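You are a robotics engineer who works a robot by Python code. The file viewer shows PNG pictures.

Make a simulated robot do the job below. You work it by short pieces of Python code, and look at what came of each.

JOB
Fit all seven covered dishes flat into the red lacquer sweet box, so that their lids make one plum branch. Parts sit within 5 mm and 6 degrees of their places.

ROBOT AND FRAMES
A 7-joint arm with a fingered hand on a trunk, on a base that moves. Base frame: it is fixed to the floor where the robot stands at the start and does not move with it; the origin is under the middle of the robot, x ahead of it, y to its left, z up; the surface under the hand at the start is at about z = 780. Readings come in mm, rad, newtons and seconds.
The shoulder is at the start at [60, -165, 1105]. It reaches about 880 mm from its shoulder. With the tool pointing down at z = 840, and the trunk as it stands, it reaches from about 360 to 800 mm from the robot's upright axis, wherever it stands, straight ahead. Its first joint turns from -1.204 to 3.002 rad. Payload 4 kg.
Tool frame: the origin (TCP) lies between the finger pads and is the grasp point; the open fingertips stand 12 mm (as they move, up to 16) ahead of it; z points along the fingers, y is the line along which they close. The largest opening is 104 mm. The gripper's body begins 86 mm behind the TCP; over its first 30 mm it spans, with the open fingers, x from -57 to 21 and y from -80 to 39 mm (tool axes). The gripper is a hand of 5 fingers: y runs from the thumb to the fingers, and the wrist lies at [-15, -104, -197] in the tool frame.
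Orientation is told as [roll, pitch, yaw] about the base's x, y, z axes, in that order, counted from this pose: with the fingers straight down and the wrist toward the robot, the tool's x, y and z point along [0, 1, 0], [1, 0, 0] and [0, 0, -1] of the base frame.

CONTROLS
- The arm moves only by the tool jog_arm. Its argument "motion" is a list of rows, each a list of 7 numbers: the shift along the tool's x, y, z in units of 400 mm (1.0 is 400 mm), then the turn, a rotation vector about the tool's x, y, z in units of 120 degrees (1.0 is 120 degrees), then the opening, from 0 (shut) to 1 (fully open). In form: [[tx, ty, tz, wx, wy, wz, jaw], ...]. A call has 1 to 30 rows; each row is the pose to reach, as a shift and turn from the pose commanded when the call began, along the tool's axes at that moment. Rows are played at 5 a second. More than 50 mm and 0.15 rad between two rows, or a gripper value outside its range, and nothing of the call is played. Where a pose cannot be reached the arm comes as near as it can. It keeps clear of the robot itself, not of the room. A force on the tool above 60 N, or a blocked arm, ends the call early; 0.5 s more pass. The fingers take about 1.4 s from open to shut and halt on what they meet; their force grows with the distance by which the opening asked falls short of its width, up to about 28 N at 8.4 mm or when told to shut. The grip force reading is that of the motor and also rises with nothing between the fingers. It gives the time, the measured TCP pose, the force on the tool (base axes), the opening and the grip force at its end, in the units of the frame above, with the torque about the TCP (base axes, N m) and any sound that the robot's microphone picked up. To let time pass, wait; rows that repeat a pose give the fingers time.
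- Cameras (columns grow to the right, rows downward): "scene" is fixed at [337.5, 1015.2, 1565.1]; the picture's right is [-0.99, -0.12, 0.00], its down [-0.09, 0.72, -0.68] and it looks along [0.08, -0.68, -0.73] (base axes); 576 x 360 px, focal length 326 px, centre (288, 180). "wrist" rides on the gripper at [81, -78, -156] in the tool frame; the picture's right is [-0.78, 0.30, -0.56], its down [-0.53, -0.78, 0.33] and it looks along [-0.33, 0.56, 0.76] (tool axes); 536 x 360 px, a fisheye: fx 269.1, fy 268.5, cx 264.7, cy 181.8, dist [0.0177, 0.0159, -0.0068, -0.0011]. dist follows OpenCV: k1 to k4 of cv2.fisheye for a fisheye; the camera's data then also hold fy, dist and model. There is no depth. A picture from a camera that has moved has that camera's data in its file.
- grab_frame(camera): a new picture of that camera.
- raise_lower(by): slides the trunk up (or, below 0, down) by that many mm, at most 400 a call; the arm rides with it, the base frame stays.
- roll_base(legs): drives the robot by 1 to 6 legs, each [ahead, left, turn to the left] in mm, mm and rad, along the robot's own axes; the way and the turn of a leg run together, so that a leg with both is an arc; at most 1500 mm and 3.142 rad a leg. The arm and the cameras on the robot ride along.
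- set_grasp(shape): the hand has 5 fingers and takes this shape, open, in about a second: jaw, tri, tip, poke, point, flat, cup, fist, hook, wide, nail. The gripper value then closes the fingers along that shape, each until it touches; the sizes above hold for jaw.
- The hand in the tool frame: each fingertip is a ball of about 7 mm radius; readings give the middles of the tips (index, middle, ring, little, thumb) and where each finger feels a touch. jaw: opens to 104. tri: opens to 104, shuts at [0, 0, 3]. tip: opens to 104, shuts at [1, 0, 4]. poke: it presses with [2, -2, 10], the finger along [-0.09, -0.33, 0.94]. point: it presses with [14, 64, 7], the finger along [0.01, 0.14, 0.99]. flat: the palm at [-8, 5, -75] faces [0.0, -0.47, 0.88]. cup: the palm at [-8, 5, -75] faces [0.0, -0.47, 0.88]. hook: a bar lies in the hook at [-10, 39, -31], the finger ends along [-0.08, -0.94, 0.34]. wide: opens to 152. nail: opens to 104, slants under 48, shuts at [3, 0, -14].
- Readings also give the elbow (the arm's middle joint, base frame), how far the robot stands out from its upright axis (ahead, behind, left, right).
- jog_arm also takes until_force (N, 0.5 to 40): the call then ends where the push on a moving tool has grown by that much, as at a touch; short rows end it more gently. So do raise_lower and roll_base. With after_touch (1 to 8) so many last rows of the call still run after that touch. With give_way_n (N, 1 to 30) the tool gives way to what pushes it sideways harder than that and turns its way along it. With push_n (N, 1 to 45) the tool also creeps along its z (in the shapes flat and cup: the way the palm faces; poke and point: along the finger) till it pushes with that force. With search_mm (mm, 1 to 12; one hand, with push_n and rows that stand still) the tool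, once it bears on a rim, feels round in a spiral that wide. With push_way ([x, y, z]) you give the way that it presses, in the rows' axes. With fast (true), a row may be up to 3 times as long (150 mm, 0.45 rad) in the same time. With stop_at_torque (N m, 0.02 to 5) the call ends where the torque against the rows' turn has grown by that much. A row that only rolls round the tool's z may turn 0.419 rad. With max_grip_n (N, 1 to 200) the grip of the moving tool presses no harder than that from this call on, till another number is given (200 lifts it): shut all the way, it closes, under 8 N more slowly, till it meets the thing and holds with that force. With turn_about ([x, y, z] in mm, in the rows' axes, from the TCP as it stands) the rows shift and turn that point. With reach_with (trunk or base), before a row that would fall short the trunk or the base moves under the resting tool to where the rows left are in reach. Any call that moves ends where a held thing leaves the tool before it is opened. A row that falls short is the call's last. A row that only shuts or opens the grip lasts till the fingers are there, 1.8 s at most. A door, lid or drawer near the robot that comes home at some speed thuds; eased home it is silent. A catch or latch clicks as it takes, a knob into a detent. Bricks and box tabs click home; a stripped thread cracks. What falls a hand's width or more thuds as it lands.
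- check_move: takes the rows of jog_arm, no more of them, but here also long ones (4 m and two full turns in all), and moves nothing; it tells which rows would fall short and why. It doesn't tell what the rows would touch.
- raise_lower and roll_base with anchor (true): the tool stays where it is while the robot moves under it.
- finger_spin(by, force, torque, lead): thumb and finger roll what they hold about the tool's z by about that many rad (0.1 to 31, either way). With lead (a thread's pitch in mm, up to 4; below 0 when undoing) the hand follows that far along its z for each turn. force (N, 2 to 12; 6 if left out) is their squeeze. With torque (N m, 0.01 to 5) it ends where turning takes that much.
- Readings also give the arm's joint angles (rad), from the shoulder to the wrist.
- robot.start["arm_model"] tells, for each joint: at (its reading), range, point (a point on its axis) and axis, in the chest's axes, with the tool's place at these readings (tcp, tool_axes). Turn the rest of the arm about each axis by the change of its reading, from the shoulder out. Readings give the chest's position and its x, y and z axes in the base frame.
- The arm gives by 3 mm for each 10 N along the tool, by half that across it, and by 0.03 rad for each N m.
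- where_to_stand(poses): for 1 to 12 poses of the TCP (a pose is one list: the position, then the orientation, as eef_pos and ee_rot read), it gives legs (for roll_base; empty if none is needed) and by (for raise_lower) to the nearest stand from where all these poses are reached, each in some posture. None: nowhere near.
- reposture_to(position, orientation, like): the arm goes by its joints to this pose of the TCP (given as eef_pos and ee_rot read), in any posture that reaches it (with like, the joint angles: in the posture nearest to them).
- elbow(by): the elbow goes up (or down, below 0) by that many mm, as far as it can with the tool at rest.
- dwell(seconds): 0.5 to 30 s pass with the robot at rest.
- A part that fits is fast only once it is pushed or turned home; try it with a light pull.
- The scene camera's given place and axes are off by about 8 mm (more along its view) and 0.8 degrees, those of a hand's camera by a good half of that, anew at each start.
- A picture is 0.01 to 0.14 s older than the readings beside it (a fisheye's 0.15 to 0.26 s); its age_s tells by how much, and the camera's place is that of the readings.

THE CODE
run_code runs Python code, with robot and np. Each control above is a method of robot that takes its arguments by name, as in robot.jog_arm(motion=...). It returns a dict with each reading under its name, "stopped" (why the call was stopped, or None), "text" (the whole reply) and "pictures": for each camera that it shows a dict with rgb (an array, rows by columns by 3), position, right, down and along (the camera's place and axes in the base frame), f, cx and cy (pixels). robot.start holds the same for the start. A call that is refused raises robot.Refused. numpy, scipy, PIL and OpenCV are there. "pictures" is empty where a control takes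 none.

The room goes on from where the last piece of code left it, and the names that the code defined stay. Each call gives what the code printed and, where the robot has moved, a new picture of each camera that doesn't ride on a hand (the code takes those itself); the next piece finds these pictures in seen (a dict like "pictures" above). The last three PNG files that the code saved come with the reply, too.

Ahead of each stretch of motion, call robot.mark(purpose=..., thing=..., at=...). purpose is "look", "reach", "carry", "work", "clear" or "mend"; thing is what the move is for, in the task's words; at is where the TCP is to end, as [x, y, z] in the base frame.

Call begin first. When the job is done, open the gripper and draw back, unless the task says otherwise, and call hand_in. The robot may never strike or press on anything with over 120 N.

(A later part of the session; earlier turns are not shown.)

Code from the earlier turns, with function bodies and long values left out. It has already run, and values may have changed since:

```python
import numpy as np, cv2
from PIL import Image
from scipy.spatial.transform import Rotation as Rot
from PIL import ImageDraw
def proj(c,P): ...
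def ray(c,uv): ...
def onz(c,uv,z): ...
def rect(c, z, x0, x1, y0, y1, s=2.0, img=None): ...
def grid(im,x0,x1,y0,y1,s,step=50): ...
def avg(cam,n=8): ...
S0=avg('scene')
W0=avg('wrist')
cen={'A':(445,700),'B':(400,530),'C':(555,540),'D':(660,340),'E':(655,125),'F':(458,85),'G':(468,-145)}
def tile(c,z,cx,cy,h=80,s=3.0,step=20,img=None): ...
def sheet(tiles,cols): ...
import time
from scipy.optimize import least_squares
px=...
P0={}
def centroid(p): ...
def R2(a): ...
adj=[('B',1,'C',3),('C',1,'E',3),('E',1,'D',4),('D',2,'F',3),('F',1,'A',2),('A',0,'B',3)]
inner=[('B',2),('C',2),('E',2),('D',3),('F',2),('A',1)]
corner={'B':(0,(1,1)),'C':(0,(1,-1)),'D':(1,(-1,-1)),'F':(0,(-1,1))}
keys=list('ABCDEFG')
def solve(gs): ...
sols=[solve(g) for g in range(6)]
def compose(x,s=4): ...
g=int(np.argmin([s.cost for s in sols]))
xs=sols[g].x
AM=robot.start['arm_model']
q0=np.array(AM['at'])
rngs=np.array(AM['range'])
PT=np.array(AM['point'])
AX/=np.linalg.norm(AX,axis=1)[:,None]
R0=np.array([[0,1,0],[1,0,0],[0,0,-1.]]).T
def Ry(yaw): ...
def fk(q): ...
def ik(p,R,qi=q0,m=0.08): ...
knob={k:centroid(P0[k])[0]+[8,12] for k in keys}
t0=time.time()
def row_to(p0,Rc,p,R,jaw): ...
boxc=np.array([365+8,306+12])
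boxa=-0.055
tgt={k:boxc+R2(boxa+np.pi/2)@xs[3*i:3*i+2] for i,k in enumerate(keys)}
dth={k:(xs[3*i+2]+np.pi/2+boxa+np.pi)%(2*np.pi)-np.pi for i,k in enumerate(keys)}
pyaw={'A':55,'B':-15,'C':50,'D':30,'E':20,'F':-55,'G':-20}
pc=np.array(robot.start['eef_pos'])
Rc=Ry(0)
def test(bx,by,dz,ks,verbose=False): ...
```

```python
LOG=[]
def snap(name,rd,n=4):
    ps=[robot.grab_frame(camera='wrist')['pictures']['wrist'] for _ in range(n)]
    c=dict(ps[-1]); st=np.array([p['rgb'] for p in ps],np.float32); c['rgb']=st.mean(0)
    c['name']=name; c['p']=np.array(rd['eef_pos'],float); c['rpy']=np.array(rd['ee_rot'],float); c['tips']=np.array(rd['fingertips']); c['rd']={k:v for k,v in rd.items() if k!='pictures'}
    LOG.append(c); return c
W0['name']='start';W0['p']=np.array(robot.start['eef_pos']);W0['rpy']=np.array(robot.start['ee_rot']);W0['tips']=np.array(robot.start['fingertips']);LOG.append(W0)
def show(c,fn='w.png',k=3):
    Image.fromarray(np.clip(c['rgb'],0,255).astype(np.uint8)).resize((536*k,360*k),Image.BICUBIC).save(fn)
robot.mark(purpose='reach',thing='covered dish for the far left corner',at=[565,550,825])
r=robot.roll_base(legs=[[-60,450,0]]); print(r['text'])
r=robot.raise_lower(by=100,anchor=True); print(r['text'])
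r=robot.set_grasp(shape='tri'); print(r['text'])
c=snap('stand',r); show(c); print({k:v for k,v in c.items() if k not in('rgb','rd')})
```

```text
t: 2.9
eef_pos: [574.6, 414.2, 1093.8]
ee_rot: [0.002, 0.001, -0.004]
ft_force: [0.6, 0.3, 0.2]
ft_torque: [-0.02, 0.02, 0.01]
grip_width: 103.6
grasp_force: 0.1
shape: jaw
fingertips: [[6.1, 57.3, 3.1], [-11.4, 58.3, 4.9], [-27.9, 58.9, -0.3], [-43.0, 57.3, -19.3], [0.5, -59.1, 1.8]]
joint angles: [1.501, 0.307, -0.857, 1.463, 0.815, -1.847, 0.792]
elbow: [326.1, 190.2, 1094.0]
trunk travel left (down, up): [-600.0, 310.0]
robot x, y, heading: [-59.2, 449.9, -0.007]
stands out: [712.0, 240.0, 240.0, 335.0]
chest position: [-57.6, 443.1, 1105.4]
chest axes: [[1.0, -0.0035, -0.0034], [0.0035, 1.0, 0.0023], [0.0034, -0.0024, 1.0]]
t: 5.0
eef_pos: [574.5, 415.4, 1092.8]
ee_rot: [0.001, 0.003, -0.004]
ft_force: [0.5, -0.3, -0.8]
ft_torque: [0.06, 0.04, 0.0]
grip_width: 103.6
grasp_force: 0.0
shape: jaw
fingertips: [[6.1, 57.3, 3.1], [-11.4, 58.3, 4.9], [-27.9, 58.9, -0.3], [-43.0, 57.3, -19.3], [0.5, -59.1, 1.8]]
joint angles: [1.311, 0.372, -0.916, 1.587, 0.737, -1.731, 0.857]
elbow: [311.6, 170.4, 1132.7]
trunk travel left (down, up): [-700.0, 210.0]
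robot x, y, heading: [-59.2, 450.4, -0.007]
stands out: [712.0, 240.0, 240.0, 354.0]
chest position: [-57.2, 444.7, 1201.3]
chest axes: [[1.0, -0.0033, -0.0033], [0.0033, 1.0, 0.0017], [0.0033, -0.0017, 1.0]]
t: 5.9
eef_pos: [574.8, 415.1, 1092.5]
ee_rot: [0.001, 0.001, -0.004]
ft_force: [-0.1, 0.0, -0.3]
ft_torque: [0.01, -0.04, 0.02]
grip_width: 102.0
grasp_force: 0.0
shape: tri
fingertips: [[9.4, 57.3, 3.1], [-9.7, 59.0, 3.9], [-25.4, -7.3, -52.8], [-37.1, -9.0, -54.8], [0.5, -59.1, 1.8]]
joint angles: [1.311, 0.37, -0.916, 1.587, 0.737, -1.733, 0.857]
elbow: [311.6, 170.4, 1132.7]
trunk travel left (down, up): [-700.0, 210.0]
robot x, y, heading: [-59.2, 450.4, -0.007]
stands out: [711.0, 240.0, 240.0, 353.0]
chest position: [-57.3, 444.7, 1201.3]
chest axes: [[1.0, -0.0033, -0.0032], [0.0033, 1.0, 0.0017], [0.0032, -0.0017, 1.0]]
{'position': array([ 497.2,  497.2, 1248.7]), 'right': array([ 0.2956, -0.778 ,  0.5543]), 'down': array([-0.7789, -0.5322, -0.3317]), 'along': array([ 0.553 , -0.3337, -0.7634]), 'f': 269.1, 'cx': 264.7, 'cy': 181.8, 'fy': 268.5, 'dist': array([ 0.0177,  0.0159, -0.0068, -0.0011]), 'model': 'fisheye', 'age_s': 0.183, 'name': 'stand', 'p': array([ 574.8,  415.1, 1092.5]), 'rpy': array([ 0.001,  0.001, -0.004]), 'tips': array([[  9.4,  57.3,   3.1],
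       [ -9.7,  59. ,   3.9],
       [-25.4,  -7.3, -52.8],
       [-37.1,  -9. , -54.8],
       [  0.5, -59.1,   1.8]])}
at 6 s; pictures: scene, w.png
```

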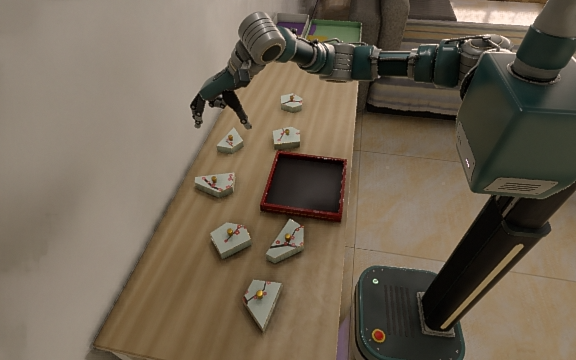

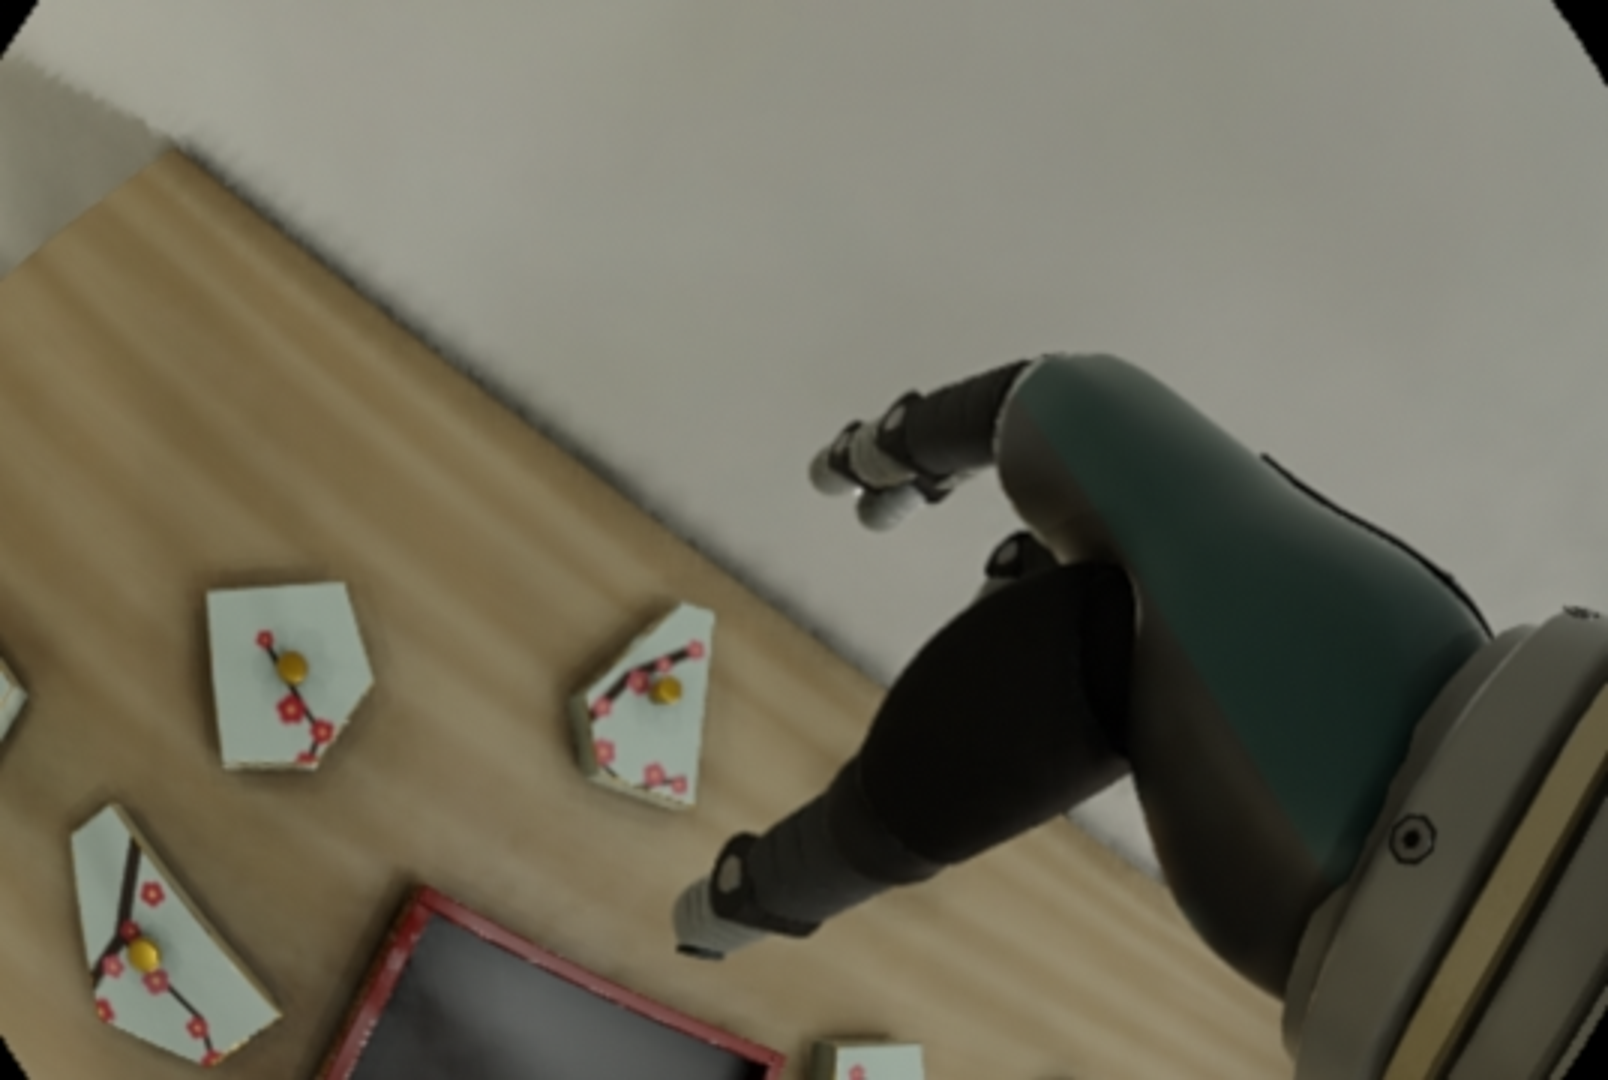

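```python
def Rof(rpy): return Rot.from_euler('xyz',rpy).as_matrix()@R0
ST={'rd':r,'jaw':1.0}
def cur(): 
    rd=ST['rd']; return np.array(rd['eef_pos'],float),Rof(rd['ee_rot'])
def brief(rd):
    print('t',rd['t'],'pos',rd['eef_pos'],'rot',np.degrees(rd['ee_rot']).round(2),'F',rd['ft_force'],'T',rd['ft_torque'],'w',rd['grip_width'],'g',rd['grasp_force'],'stop',rd['stopped'])
    ex=[l for l in rd['text'].split('\n') if not l.startswith(('t:','eef_pos','ee_rot','ft_','grip_w','grasp_f','shape','elbow','trunk','robot x','stands','chest'))]
    print('   ',' | '.join(ex))
from scipy.interpolate import PchipInterpolator
def path_rows(wps,jaw=None,vmax=40,wmax=0.13,nmin=2,hold=0):
    # wps: list of (pos,yaw_deg); smooth path from the measured pose through them
    p0,Rc=cur(); rpy0=np.array(ST['rd']['ee_rot'],float)
    K=[np.r_[p0,rpy0]]+[np.r_[w[0],(w[2] if len(w)>2 else (0,0)),np.radians(w[1])] for w in wps]; K=np.array(K)
    seg=np.maximum(np.linalg.norm(np.diff(K[:,:3],axis=0),axis=1)/vmax,np.linalg.norm(np.diff(K[:,3:],axis=0),axis=1)/wmax)+1e-6
    s=np.r_[0,np.cumsum(seg)]; f=PchipInterpolator(s,K) if len(K)>2 else (lambda u:K[0]+np.outer(u/s[-1],K[1]-K[0]))
    n=max(nmin,int(np.ceil(s[-1]))+1)
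    while True:
        v=np.minimum(1,np.minimum(np.arange(1,n+1),np.arange(n,0,-1))/2.5); u=np.cumsum(v)/v.sum()*s[-1]
        Q=np.vstack([K[0],f(u)])
        if np.linalg.norm(np.diff(Q[:,:3],axis=0),axis=1).max()<=min(48,vmax*1.15) and np.linalg.norm(np.diff(Q[:,3:],axis=0),axis=1).max()<=min(.145,wmax*1.1): break
        n+=1
    j0=ST['jaw']; j1=j0 if jaw is None else jaw
    rows=[row_to(p0,Rc,q[:3],Rof(q[3:]),j0+(j1-j0)*min(1,(i+1)/max(1,n-1))) for i,q in enumerate(Q[1:])]
    return rows+[rows[-1]]*hold
def run(rows,**kw):
    rd=robot.jog_arm(motion=[[float(x) for x in r_] for r_ in rows],**kw); ST['rd']=rd; ST['jaw']=rows[-1][6]; brief(rd); return rd
def go(wps,jaw=None,vmax=40,wmax=0.13,nmin=2,hold=0,**kw):
    return run(path_rows(wps,jaw,vmax,wmax,nmin,hold),**kw)
print(onz(c,np.array([[292,667],[666,690],[143,955]])/3-1/3,828))
robot.mark(purpose='reach',thing='covered dish for the far left corner',at=[565,548,822])
r=go([([562,530,930],45)],jaw=0.5,hold=1)
c=snap('C_in1',r); show(c)
```

```text
[[568.76402028 542.84649871 828.        ]
 [664.50339917 357.43386549 828.        ]
 [408.75871695 541.81815832 828.        ]]
t 8.8 pos [559.4, 531.3, 932.0] rot [-0.06  0.06 44.75] F [-0.2, 1.0, -0.1] T [-0.01, -0.02, -0.03] w 51.6 g 0.1 stop None
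    fingertips: [[9.1, 32.7, 3.8], [-8.7, 33.5, 4.6], [-25.3, -7.3, -55.9], [-35.6, -8.3, -62.5], [-0.4, -34.3, 3.0]] | joint angles: [1.082, 0.271, -1.044, 1.422, 0.918, -1.203, 0.171] | joints allow a turn about the tool's z of: [2.269, -1.396]
at 9 s; pictures: scene, w.png
```

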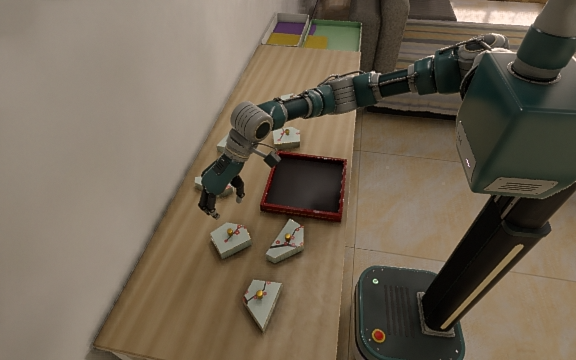

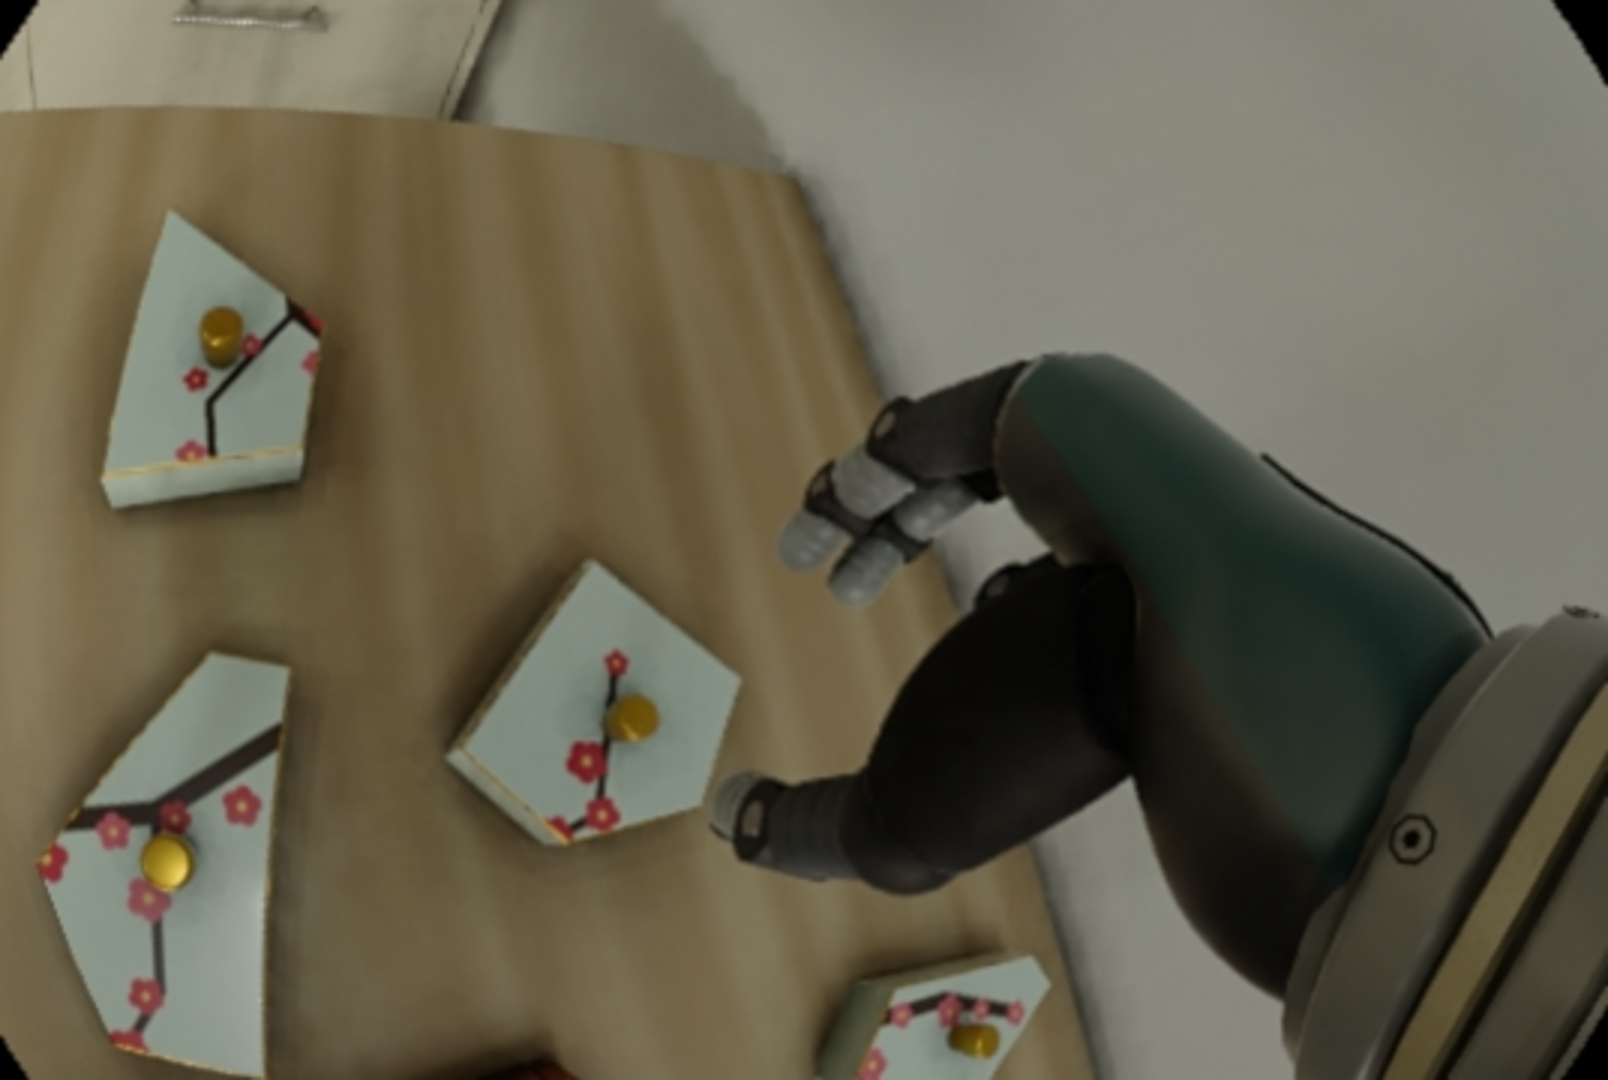

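```python
def crop(c,u0,v0,w,h,k=8):
    return Image.fromarray(np.clip(c['rgb'][v0:v0+h,u0:u0+w]*1.25,0,255).astype(np.uint8)).resize((w*k,h*k),Image.BICUBIC)
sheet([crop(c,20,60,110,120),crop(c,142,175,110,120)],2).save('z.png')
def bright(c): return np.clip(c['rgb']*(200/np.percentile(c['rgb'],98)),0,255)
sheet([tile(cc,804,*p,img=bright(cc)) for cc in LOG[1:3] for p in [(445,712),(405,540),(565,548),(660,355)]],4).save('tiles.png')
```

```text
at 9 s; pictures: z.png, tiles.png
```

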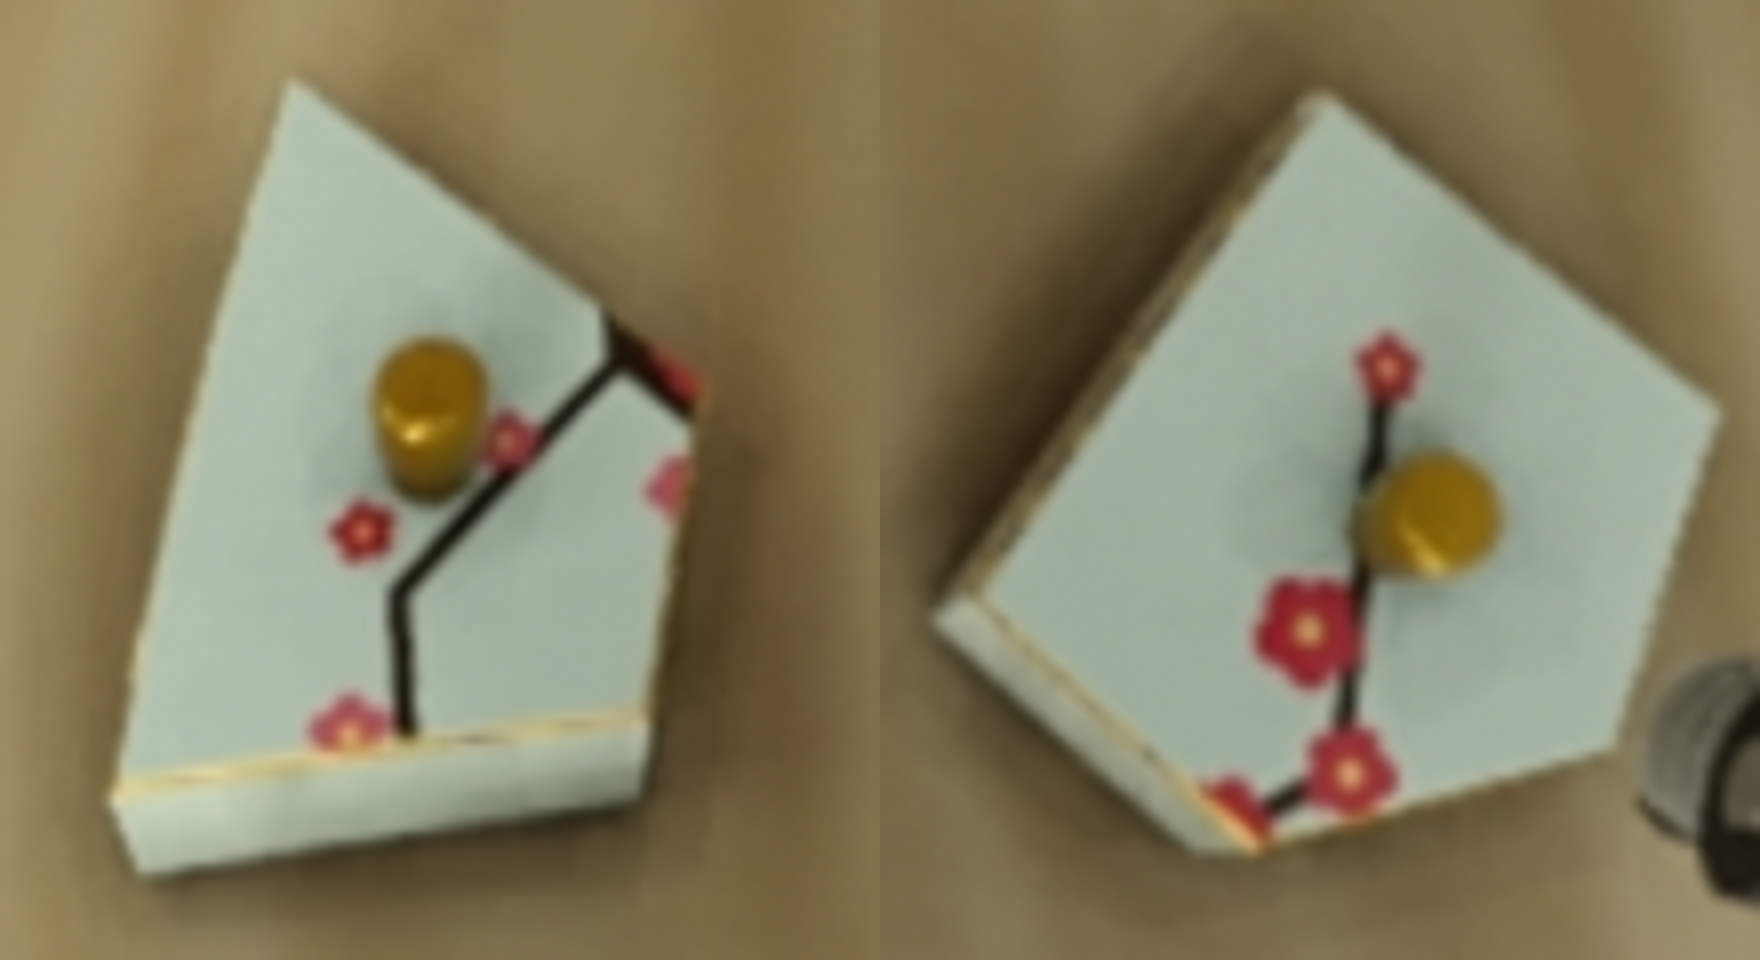

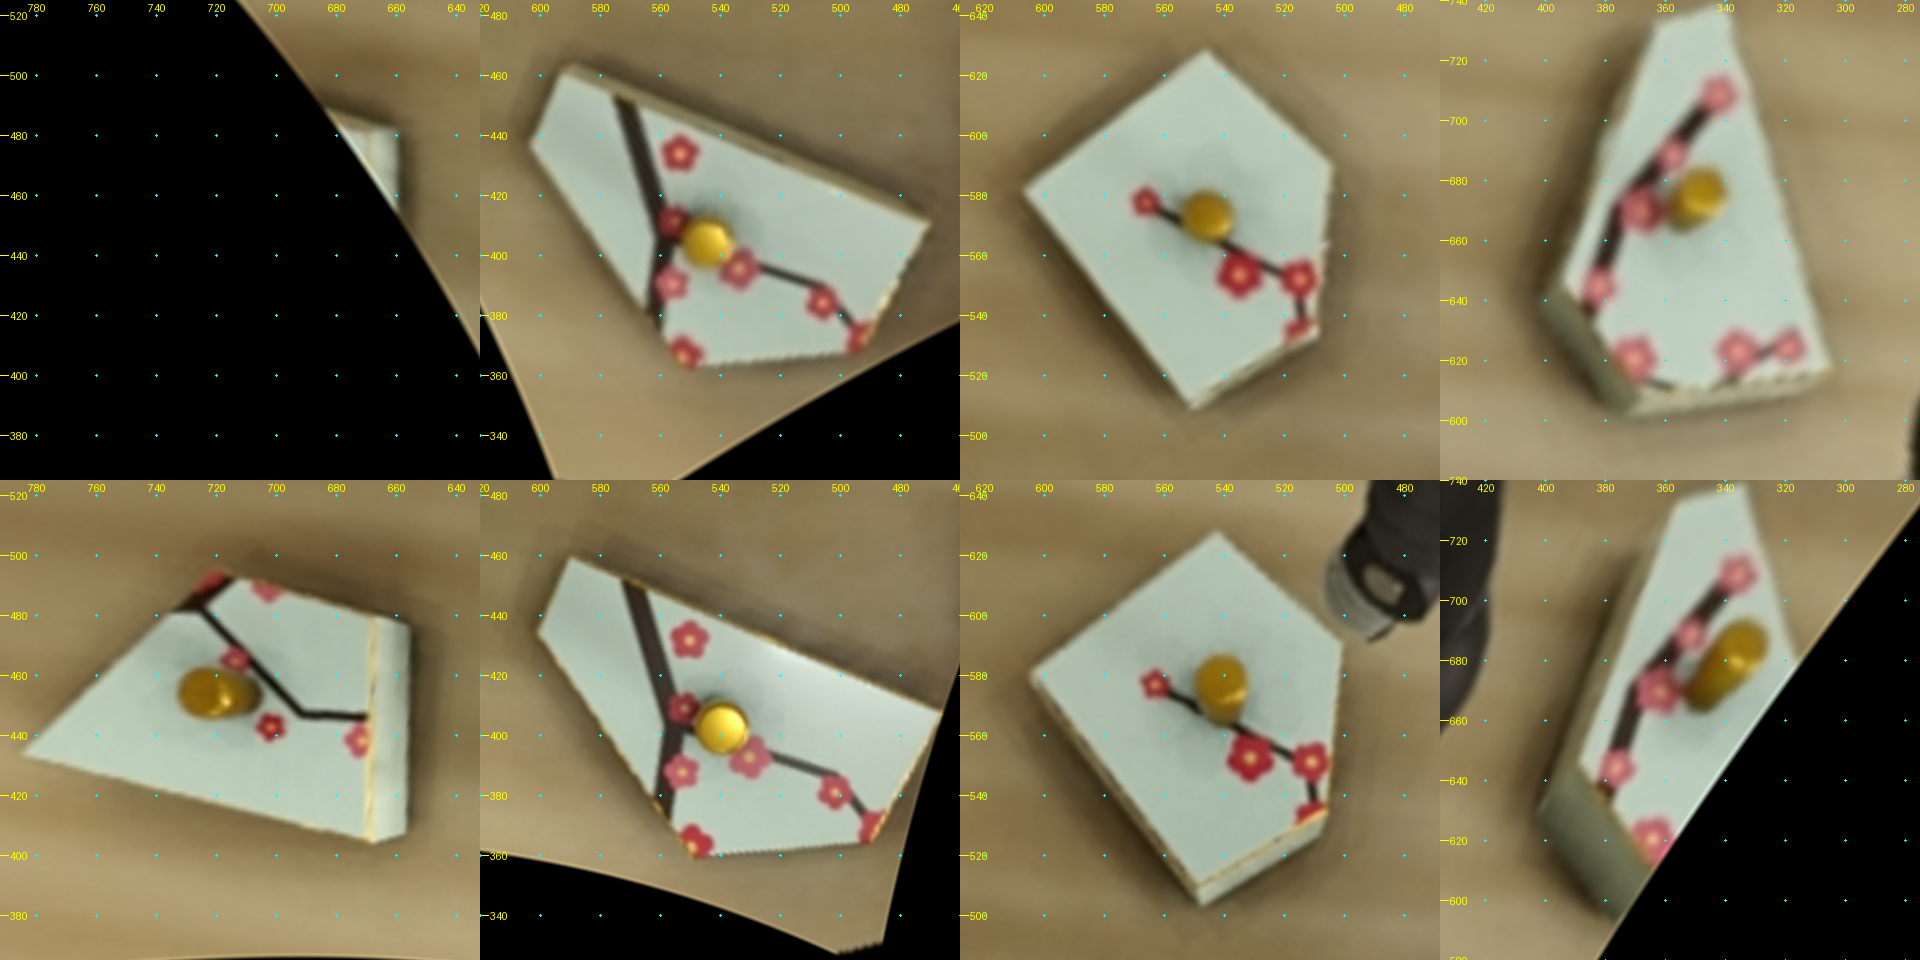

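```python
from scipy import ndimage as ndi
CAL={'d':np.zeros(6),'h':806.0}
def camfix(c,d=None,e=None):
    # d: mount error in camera axes (shift, rotvec); e: pose error of this picture in base axes about the TCP
    d=CAL['d'] if d is None else d
    Rm=np.array([c['right'],c['down'],c['along']]).T; U,_,Vt=np.linalg.svd(Rm); Rm=U@Vt
    p=np.asarray(c['position'])+Rm@d[:3]; Rn=Rm@Rot.from_rotvec(d[3:6]).as_matrix()
    if e is not None:
        Re=Rot.from_rotvec(e[3:]).as_matrix(); p=c['p']+Re@(p-c['p'])+e[:3]; Rn=Re@Rn
    o=dict(c); o.update(position=p,right=Rn[:,0],down=Rn[:,1],along=Rn[:,2]); return o
def blossoms(c,z,cx,cy,h=75,s=4):
    im=rect(c,z,cx-h,cx+h,cy-h,cy+h,s).astype(np.float32)+1
    G=im[...,1]; red=(im[...,0]-im[...,1])/(im[...,0]+im[...,1])-np.maximum(0,(im[...,1]-im[...,2])/(im[...,1]+im[...,2]))
    dog=ndi.gaussian_filter(G,0.7*s)-ndi.gaussian_filter(G,1.5*s)
    mx=(dog==ndi.maximum_filter(dog,int(4*s)))&(dog>1.0); out=[]
    an=np.linspace(0,2*np.pi,16,endpoint=False)
    for v,u in zip(*np.nonzero(mx)):
        if min(u,v)<5*s or max(u,v)>im.shape[0]-5*s: continue
        ring=ndi.map_coordinates(red,[v+3.2*s*np.sin(an),u+3.2*s*np.cos(an)],order=1)
        if ring.min()<0.03 or ring.mean()<0.08: continue
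        du=0.5*(dog[v,u-1]-dog[v,u+1])/(dog[v,u-1]-2*dog[v,u]+dog[v,u+1]); dv=0.5*(dog[v-1,u]-dog[v+1,u])/(dog[v-1,u]-2*dog[v,u]+dog[v+1,u])
        P=np.array([cx+h-(v+dv+.5)/s,cy+h-(u+du+.5)/s,z]); uv=proj(c,P)
        if 4<uv[0]<532 and 4<uv[1]<356: out.append((P,uv))
    return out
cenW={'A':(450,712),'B':(405,540),'C':(568,544),'D':(665,355),'E':(668,155),'F':(465,105),'G':(474,-125)}
for cc in LOG:
    cc['bl']={k:blossoms(cc,804,*cenW[k]) for k in keys}
    print(cc['name'],{k:[tuple(b[0][:2].round(1).tolist()) for b in v] for k,v in cc['bl'].items() if v})
t=LOG[-1]; Rt=Rof(t['rpy']); print(proj(t,t['p']+t['tips']@Rt.T))
I=crop(t,220,140,110,150); d=ImageDraw.Draw(I)
for u,v in proj(t,t['p']+t['tips'][[0,1,4]]@Rt.T):
    x,y=(u-220+.5)*8,(v-140+.5)*8; d.ellipse([x-72,y-72,x+72,y+72],outline=(255,255,0))
I.save('z.png')
```

```text
start {'D': [(711.0, 356.4)], 'E': [(664.5, 175.4)], 'F': [(491.7, 138.5), (485.2, 101.5), (478.1, 90.0), (428.1, 92.6)]}
stand {'B': [(433.6, 553.3), (411.2, 555.0), (395.5, 533.6), (391.0, 559.6), (390.3, 555.8), (384.0, 505.8)], 'C': [(577.4, 565.7), (553.3, 534.8), (551.8, 514.6)], 'D': [(708.2, 341.9), (688.1, 357.3), (675.8, 367.1), (669.8, 367.4), (644.7, 381.8), (624.1, 319.0), (622.9, 335.7), (620.1, 370.4)]}
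C_in1 {'A': [(442.6, 701.7)], 'B': [(431.5, 550.1), (408.8, 551.7), (392.6, 530.2), (387.6, 552.5), (380.9, 501.5)], 'C': [(576.7, 562.9), (552.4, 531.1), (551.0, 510.8)], 'D': [(708.0, 335.6), (688.8, 350.9), (676.1, 361.4), (669.4, 361.6), (666.8, 367.7), (644.0, 376.2), (620.2, 364.1)]}
[[266.37264135 188.72935455]
 [283.53116849 200.04815468]
 [349.62702226 241.79450041]
 [368.58376342 248.42486996]
 [248.37558878 275.80034726]]
at 9 s; pictures: z.png
```

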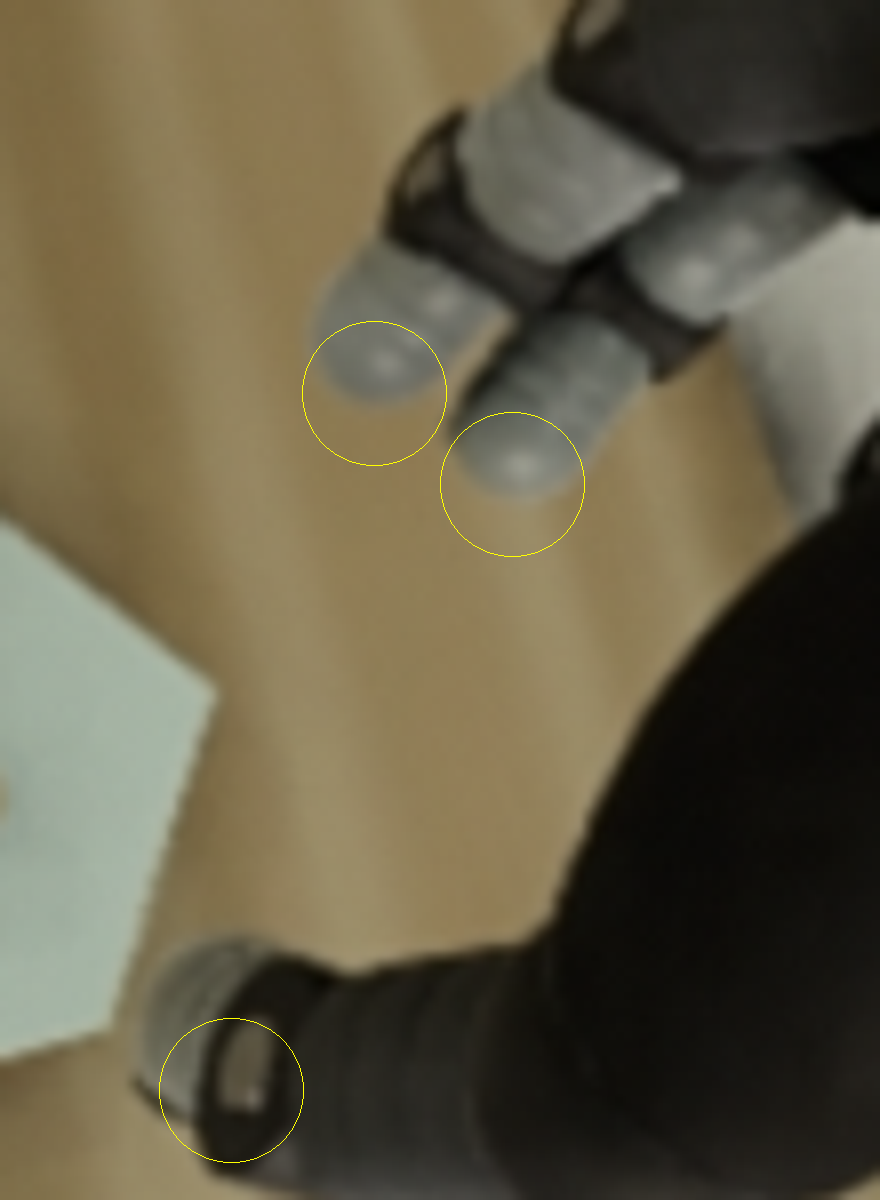

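```python
BL={'A':[(442.6,701.7),(464.5,713.5)],'B':[(431.5,550.1),(408.8,551.7),(392.6,530.2),(387.6,552.5),(380.9,501.5)],
'C':[(576.7,562.9),(552.4,531.1),(551.0,510.8)],'D':[(708.0,335.6),(688.8,350.9),(669.4,361.6),(644.0,376.2),(620.2,364.1),(624.1,313),(622.9,329.7)]}
TIPOBS=[(2,0,(267.5,180.75)),(2,1,(285,192.6)),(2,4,(248.9,268.2)),(1,0,(277.3,156.2)),(1,1,(293.6,167.8))]
def quick(idx):
    obs=[]
    pts=[(k,np.array(p)) for k in 'BCD' for p in BL[k]]
    for i in idx:
        for j,(k,p) in enumerate(pts):
            cand=[(np.linalg.norm(P[:2]-p-(np.array([1,4]) if i==1 else 0)),uv) for P,uv in LOG[i]['bl'].get(k,[])]
            if cand:
                dd,uv=min(cand,key=lambda a:a[0])
                if dd<4.5: obs.append((i,j,uv))
    def res(x):
        d=x[:6];h=x[6];E=x[7:7+6*len(idx)].reshape(-1,6);X=x[7+6*len(idx):].reshape(-1,2)
        cs={i:camfix(LOG[i],d,E[n]) for n,i in enumerate(idx)}
        r=[(proj(cs[i],[*X[j],h])-uv)/0.2 for i,j,uv in obs]
        for i,f,uv in TIPOBS:
            t=LOG[i]; r.append((proj(camfix(t,d),t['p']+Rof(t['rpy'])@t['tips'][f])-uv)/1.0)
        r+=[d/np.array([3,3,3,.006,.006,.006]),(E/np.array([.3,.3,.3,.001,.001,.001])).ravel(),(X-np.array([p for _,p in pts])).ravel()/50]
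        return np.concatenate(r)
    o=least_squares(res,np.r_[np.zeros(6),805,np.zeros(6*len(idx)),np.array([p for _,p in pts]).ravel()],x_scale='jac')
    C=np.linalg.inv(o.jac.T@o.jac); print(o.x[:7].round(4),np.sqrt(np.diag(C))[:7].round(4),o.cost,len(obs)); print(o.fun[:2*len(obs)+10].round(1))
    return o
o=quick([1,2]); CAL['d']=o.x[:6]; CAL['h']=o.x[6]
c1,c2=camfix(LOG[1]),camfix(LOG[2])
def tri(obs):
    A=np.zeros((3,3));b=np.zeros(3)
    for c_,uv in obs:
        d=ray(c_,np.array(uv)); M=np.eye(3)-np.outer(d,d); A+=M;b+=M@c_['position']
    return np.linalg.solve(A,b)
print('knob C',tri([(c1,(292/3-.5,667/3-.5)),(c2,(142+(1440-880)/8-.5,175+513/8-.5))]))
print('knob B',tri([(c1,(143/3-.5,955/3-.5)),(c2,(167/3-.5,862/3-.5))]))
print('knob D',tri([(c1,(668/3-.5,689/3-.5)),(c2,(983/3-.5,1040/3-.5))]))
```

```text
[-2.815500e+00  7.015000e+00  5.762400e+00  1.800000e-03  9.700000e-03
 -3.300000e-03  8.085484e+02] [0.6036 0.8675 1.2877 0.0039 0.0025 0.003  2.0313] 15.842653036349528 28
[-0.  -0.5  0.2 -0.3 -0.2 -0.2  0.5 -0.4  0.6  0.1 -1.1 -0.5 -0.1  0.2
 -0.3 -0.2  0.1  0.9  0.8 -0.2 -0.2  0.7 -0.4  0.9  0.7 -0.3  0.  -0.
  0.  -0.  -0.2  0.2 -0.2  0.  -0.   0.2 -0.4 -0.  -0.2 -0.3  0.4  0.8
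  0.2 -0.1  0.1  0.2  0.4 -0.7 -0.8 -0.2  0.5 -0.3  0.7 -0.4 -0.7 -0.2
  0.1 -0.8  0.1 -0.6  0.4  0.9 -1.3  0.7 -0.2  1.1]
knob C [567.0621164  535.2983042  824.98112335]
knob B [410.86906161 533.5950631  832.6148144 ]
knob D [663.61262845 350.47473591 824.77869304]
at 9 s; pictures: none, as the robot has not moved
```

```python
r=go([([567,535.5,853],48)],jaw=0.38,hold=1)
c=snap('C_in2',r); show(c)
c['bl']={k:blossoms(camfix(c),CAL['h'],*cenW[k]) for k in 'ABCD'}
for cc in LOG[1:]:
    cc['bl']={k:blossoms(camfix(cc),CAL['h'],*cenW[k]) for k in 'ABCD'}
    print(cc['name'],{k:[tuple(b[0][:2].round(1).tolist()) for b in v] for k,v in cc['bl'].items() if v})
```

```text
t 10.0 pos [568.1, 534.7, 853.5] rot [ 0.06  0.   48.19] F [-0.5, -0.1, 0.8] T [0.02, 0.02, -0.01] w 37.6 g 0.1 stop None
    fingertips: [[7.8, 27.0, 4.0], [-9.4, 27.5, 3.6], [-25.3, -7.3, -55.9], [-35.6, -8.3, -62.5], [0.1, -27.1, 4.1]] | joint angles: [0.986, 0.237, -1.073, 1.278, 0.918, -1.04, 0.012] | joints allow a turn about the tool's z of: [2.094, -1.047]
stand {'B': [(434.8, 544.3), (413.1, 545.9), (397.9, 525.2), (393.6, 550.3), (392.9, 546.7), (386.7, 498.2)], 'C': [(574.2, 556.4), (550.9, 526.4), (549.5, 506.8)], 'D': [(702.5, 338.3), (682.8, 353.4), (670.6, 363.1), (664.9, 363.3), (640.4, 377.4), (620.3, 316.0), (619.1, 332.4), (616.4, 366.3)]}
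C_in1 {'A': [(445.8, 688.5)], 'B': [(435.2, 544.1), (413.6, 545.6), (398.2, 525.1), (393.4, 546.4), (387.0, 497.8)], 'C': [(574.4, 556.4), (551.0, 526.0), (549.7, 506.5)], 'D': [(702.0, 337.3), (683.3, 352.2), (670.8, 362.4), (664.4, 362.6), (661.8, 368.5), (639.6, 376.8), (616.7, 365.3)]}
C_in2 {'A': [(468.0, 698.2), (447.3, 686.9)], 'B': [(436.6, 542.8), (414.9, 544.4), (388.2, 496.5)], 'C': [(575.7, 554.8), (552.4, 524.6), (551.0, 505.1)], 'D': [(684.6, 350.6), (672.8, 360.6), (664.0, 366.4)]}
at 10 s; pictures: scene, w.png
```

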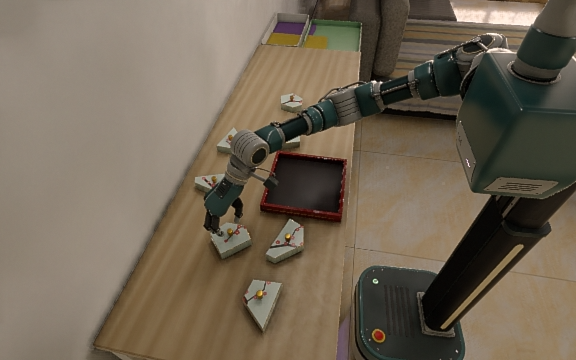

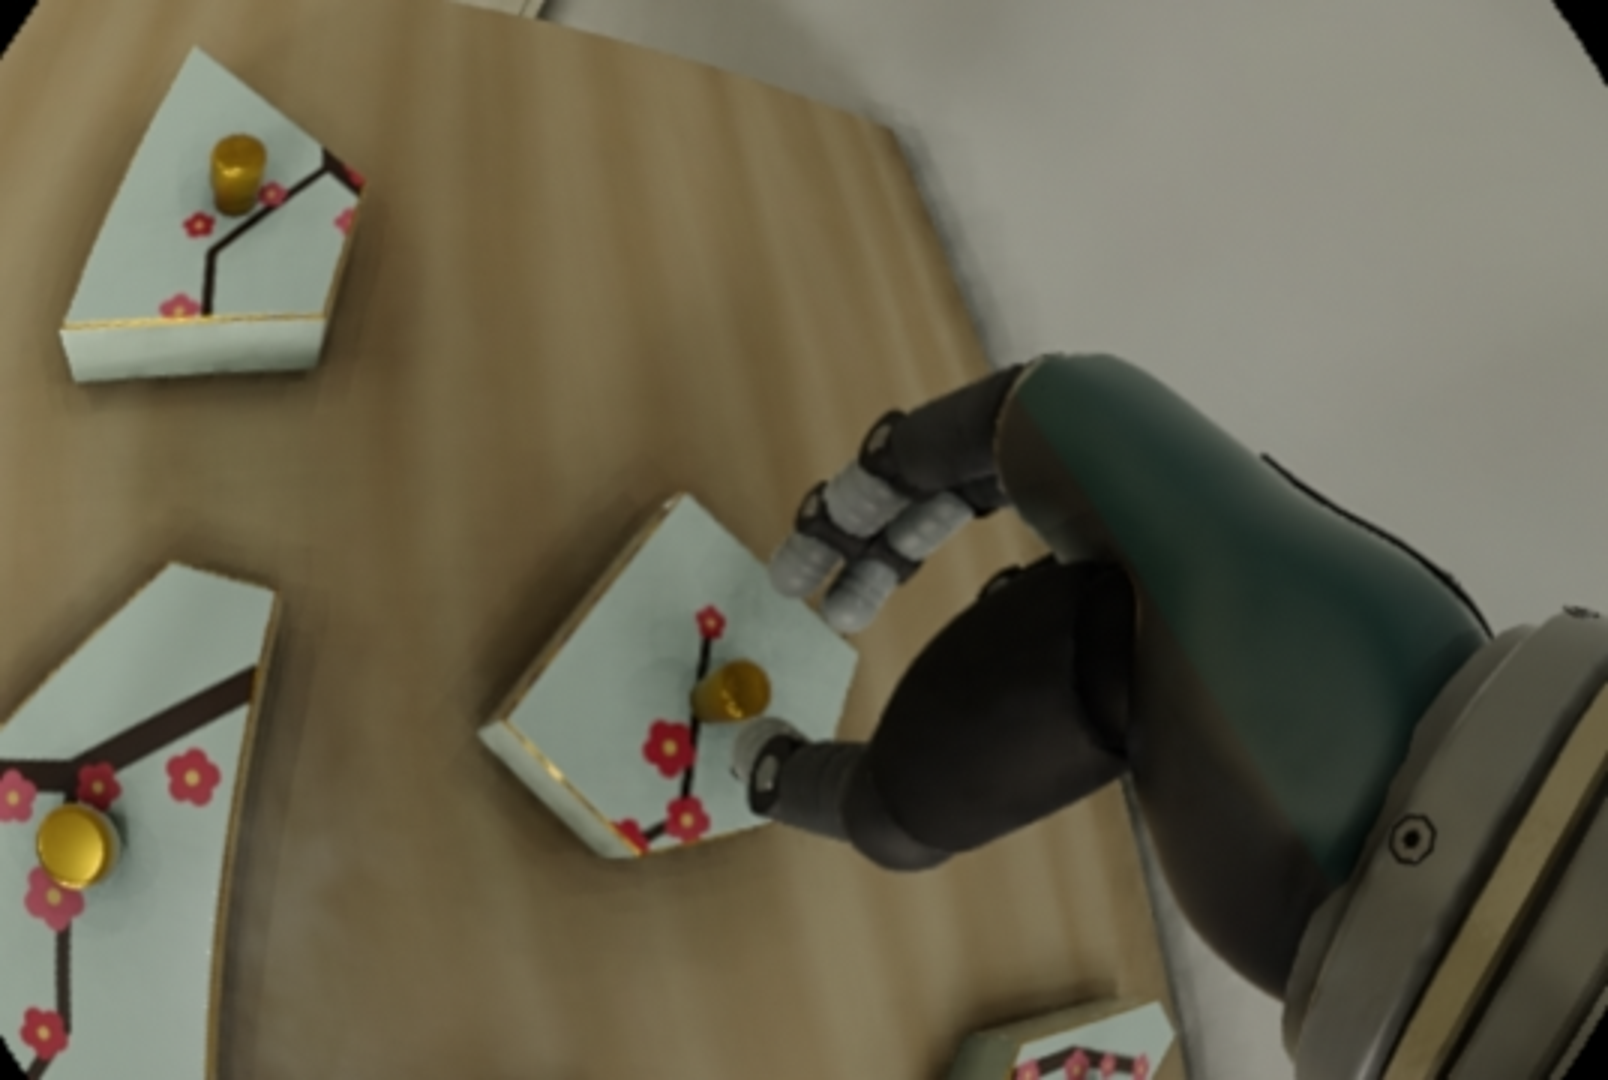

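```python
for cc in LOG:
    Rt=Rof(cc['rpy']); print(cc['name'],(Rt.T@(cc['position']-cc['p'])).round(2),(Rt.T@cc['along']).round(4),cc.get('rd',{}).get('chest position'),cc.get('rd',{}).get('chest axes'))
BL={'A':[(445.8,688.5),(466.6,699.7)],'B':[(435.2,544.1),(413.6,545.6),(398.2,525.1),(393.4,546.4),(387.0,497.8)],
'C':[(574.4,556.4),(551.0,526.0),(549.7,506.5)],'D':[(702.0,337.3),(683.3,352.2),(664.4,362.6),(639.6,376.8),(616.7,365.3),(620.3,315.5),(619.1,332)]}
TIPOBS+=[(3,0,(797/3-.5,571/3-.5)),(3,1,(848/3-.5,606/3-.5)),(3,4,(766/3-.5,752/3-.5))]
def quick(idx,ks='ABCD'):
    obs=[]
    pts=[(k,np.array(p)) for k in ks for p in BL[k]]
    for i in idx:
        for j,(k,p) in enumerate(pts):
            cand=[(np.linalg.norm(P[:2]-p),uv) for P,uv in LOG[i]['bl'].get(k,[])]
            if cand:
                dd,uv=min(cand,key=lambda a:a[0])
                if dd<3: obs.append((i,j,uv))
    def res(x):
        d=x[:6];h=x[6];E=x[7:7+6*len(idx)].reshape(-1,6);X=x[7+6*len(idx):].reshape(-1,2)
        cs={i:camfix(LOG[i],d,E[n]) for n,i in enumerate(idx)}
        r=[(proj(cs[i],[*X[j],h])-uv)/0.15 for i,j,uv in obs]
        for i,f,uv in TIPOBS:
            t=LOG[i]; r.append((proj(camfix(t,d),t['p']+Rof(t['rpy'])@t['tips'][f])-uv)/1.0)
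        r+=[d/np.array([4,4,4,.006,.006,.006]),(E/np.array([.8,.8,.8,.002,.002,.002])).ravel(),(X-np.array([p for _,p in pts])).ravel()/50]
        return np.concatenate(r)
    o=least_squares(res,np.r_[np.zeros(6),805,np.zeros(6*len(idx)),np.array([p for _,p in pts]).ravel()],x_scale='jac',loss='soft_l1')
    C=np.linalg.inv(o.jac.T@o.jac); print(o.x[:7].round(4),np.sqrt(np.diag(C))[:7].round(4),o.cost,len(obs)); print(o.fun[:2*len(obs)+2*len(TIPOBS)].round(1))
    E=o.x[7:7+6*len(idx)].reshape(-1,6); print(E.round(4))
    for n,i in enumerate(idx): LOG[i]['e']=E[n]
    return o
np.set_printoptions(suppress=True,linewidth=160)
o=quick([1,2,3]); CAL['d']=o.x[:6]; CAL['h']=o.x[6]
cf=lambda c: camfix(c,None,c.get('e'))
sheet([tile(cf(LOG[i]),CAL['h']+dz,567,535,30,8,5,img=bright(LOG[i])) for dz in (0,20) for i in (1,2,3)],3).save('tiles.png')
```

```text
start [  82.01  -77.61 -155.18] [-0.3345  0.5568  0.7602] None None
stand [  81.95  -78.08 -156.04] [-0.3322  0.5551  0.7625] [-57.3, 444.7, 1201.3] [[1.0, -0.0033, -0.0032], [0.0033, 1.0, 0.0017], [0.0032, -0.0017, 1.0]]
C_in1 [  81.32  -77.52 -153.5 ] [-0.3335  0.5555  0.7617] [-57.1, 443.9, 1202.1] [[1.0, -0.0033, -0.0032], [0.0033, 1.0, 0.0013], [0.0032, -0.0013, 1.0]]
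C_in2 [  81.39  -78.98 -153.92] [-0.3354  0.5542  0.7619] [-57.2, 443.9, 1202.1] [[1.0, -0.0033, -0.0031], [0.0033, 1.0, 0.0013], [0.0031, -0.0013, 1.0]]
[ -3.4087   7.2287   3.6919   0.0043   0.0131  -0.0032 810.2254] [0.8241 1.131  1.929  0.0051 0.0038 0.0045 2.3044] 32.80327926596484 38
[-0.2 -0.4  0.3 -0.2 -0.3 -0.1  0.6 -0.2  0.9  0.3 -1.6 -0.7 -0.2  0.3 -0.5 -0.2  0.   0.8  1.2 -0.4 -0.3  0.7 -0.5  1.3  0.9 -0.5 -0.  -0.  -0.  -0.   0.2
  0.2 -0.   0.1 -0.1 -0.1  0.1  0.1 -0.3 -0.2 -0.4 -0.2  0.3  1.2  0.3 -0.1 -0.1  0.2  0.3 -0.5 -1.4  0.   0.6 -0.3  1.  -0.3 -0.9 -0.  -0.1 -0.2  0.  -0.
 -0.1  0.1 -0.1  0.1  0.2 -0.2 -0.1 -0.  -0.1  0.1  0.2  0.1 -0.  -0.1 -0.1 -0.4 -0.3 -0.3  0.6  0.3 -1.6  1.3 -0.7  1.6  1.3 -4.3  1.9 -4.7 -3.3  5.8]
[[-0.1914 -0.5806 -0.0101 -0.0012 -0.0002 -0.0018]
 [ 0.6713 -0.2155 -0.0096 -0.0003 -0.0003  0.0005]
 [-0.3602  1.2853  0.0196  0.0012  0.0002  0.0011]]
at 10 s; pictures: tiles.png
```

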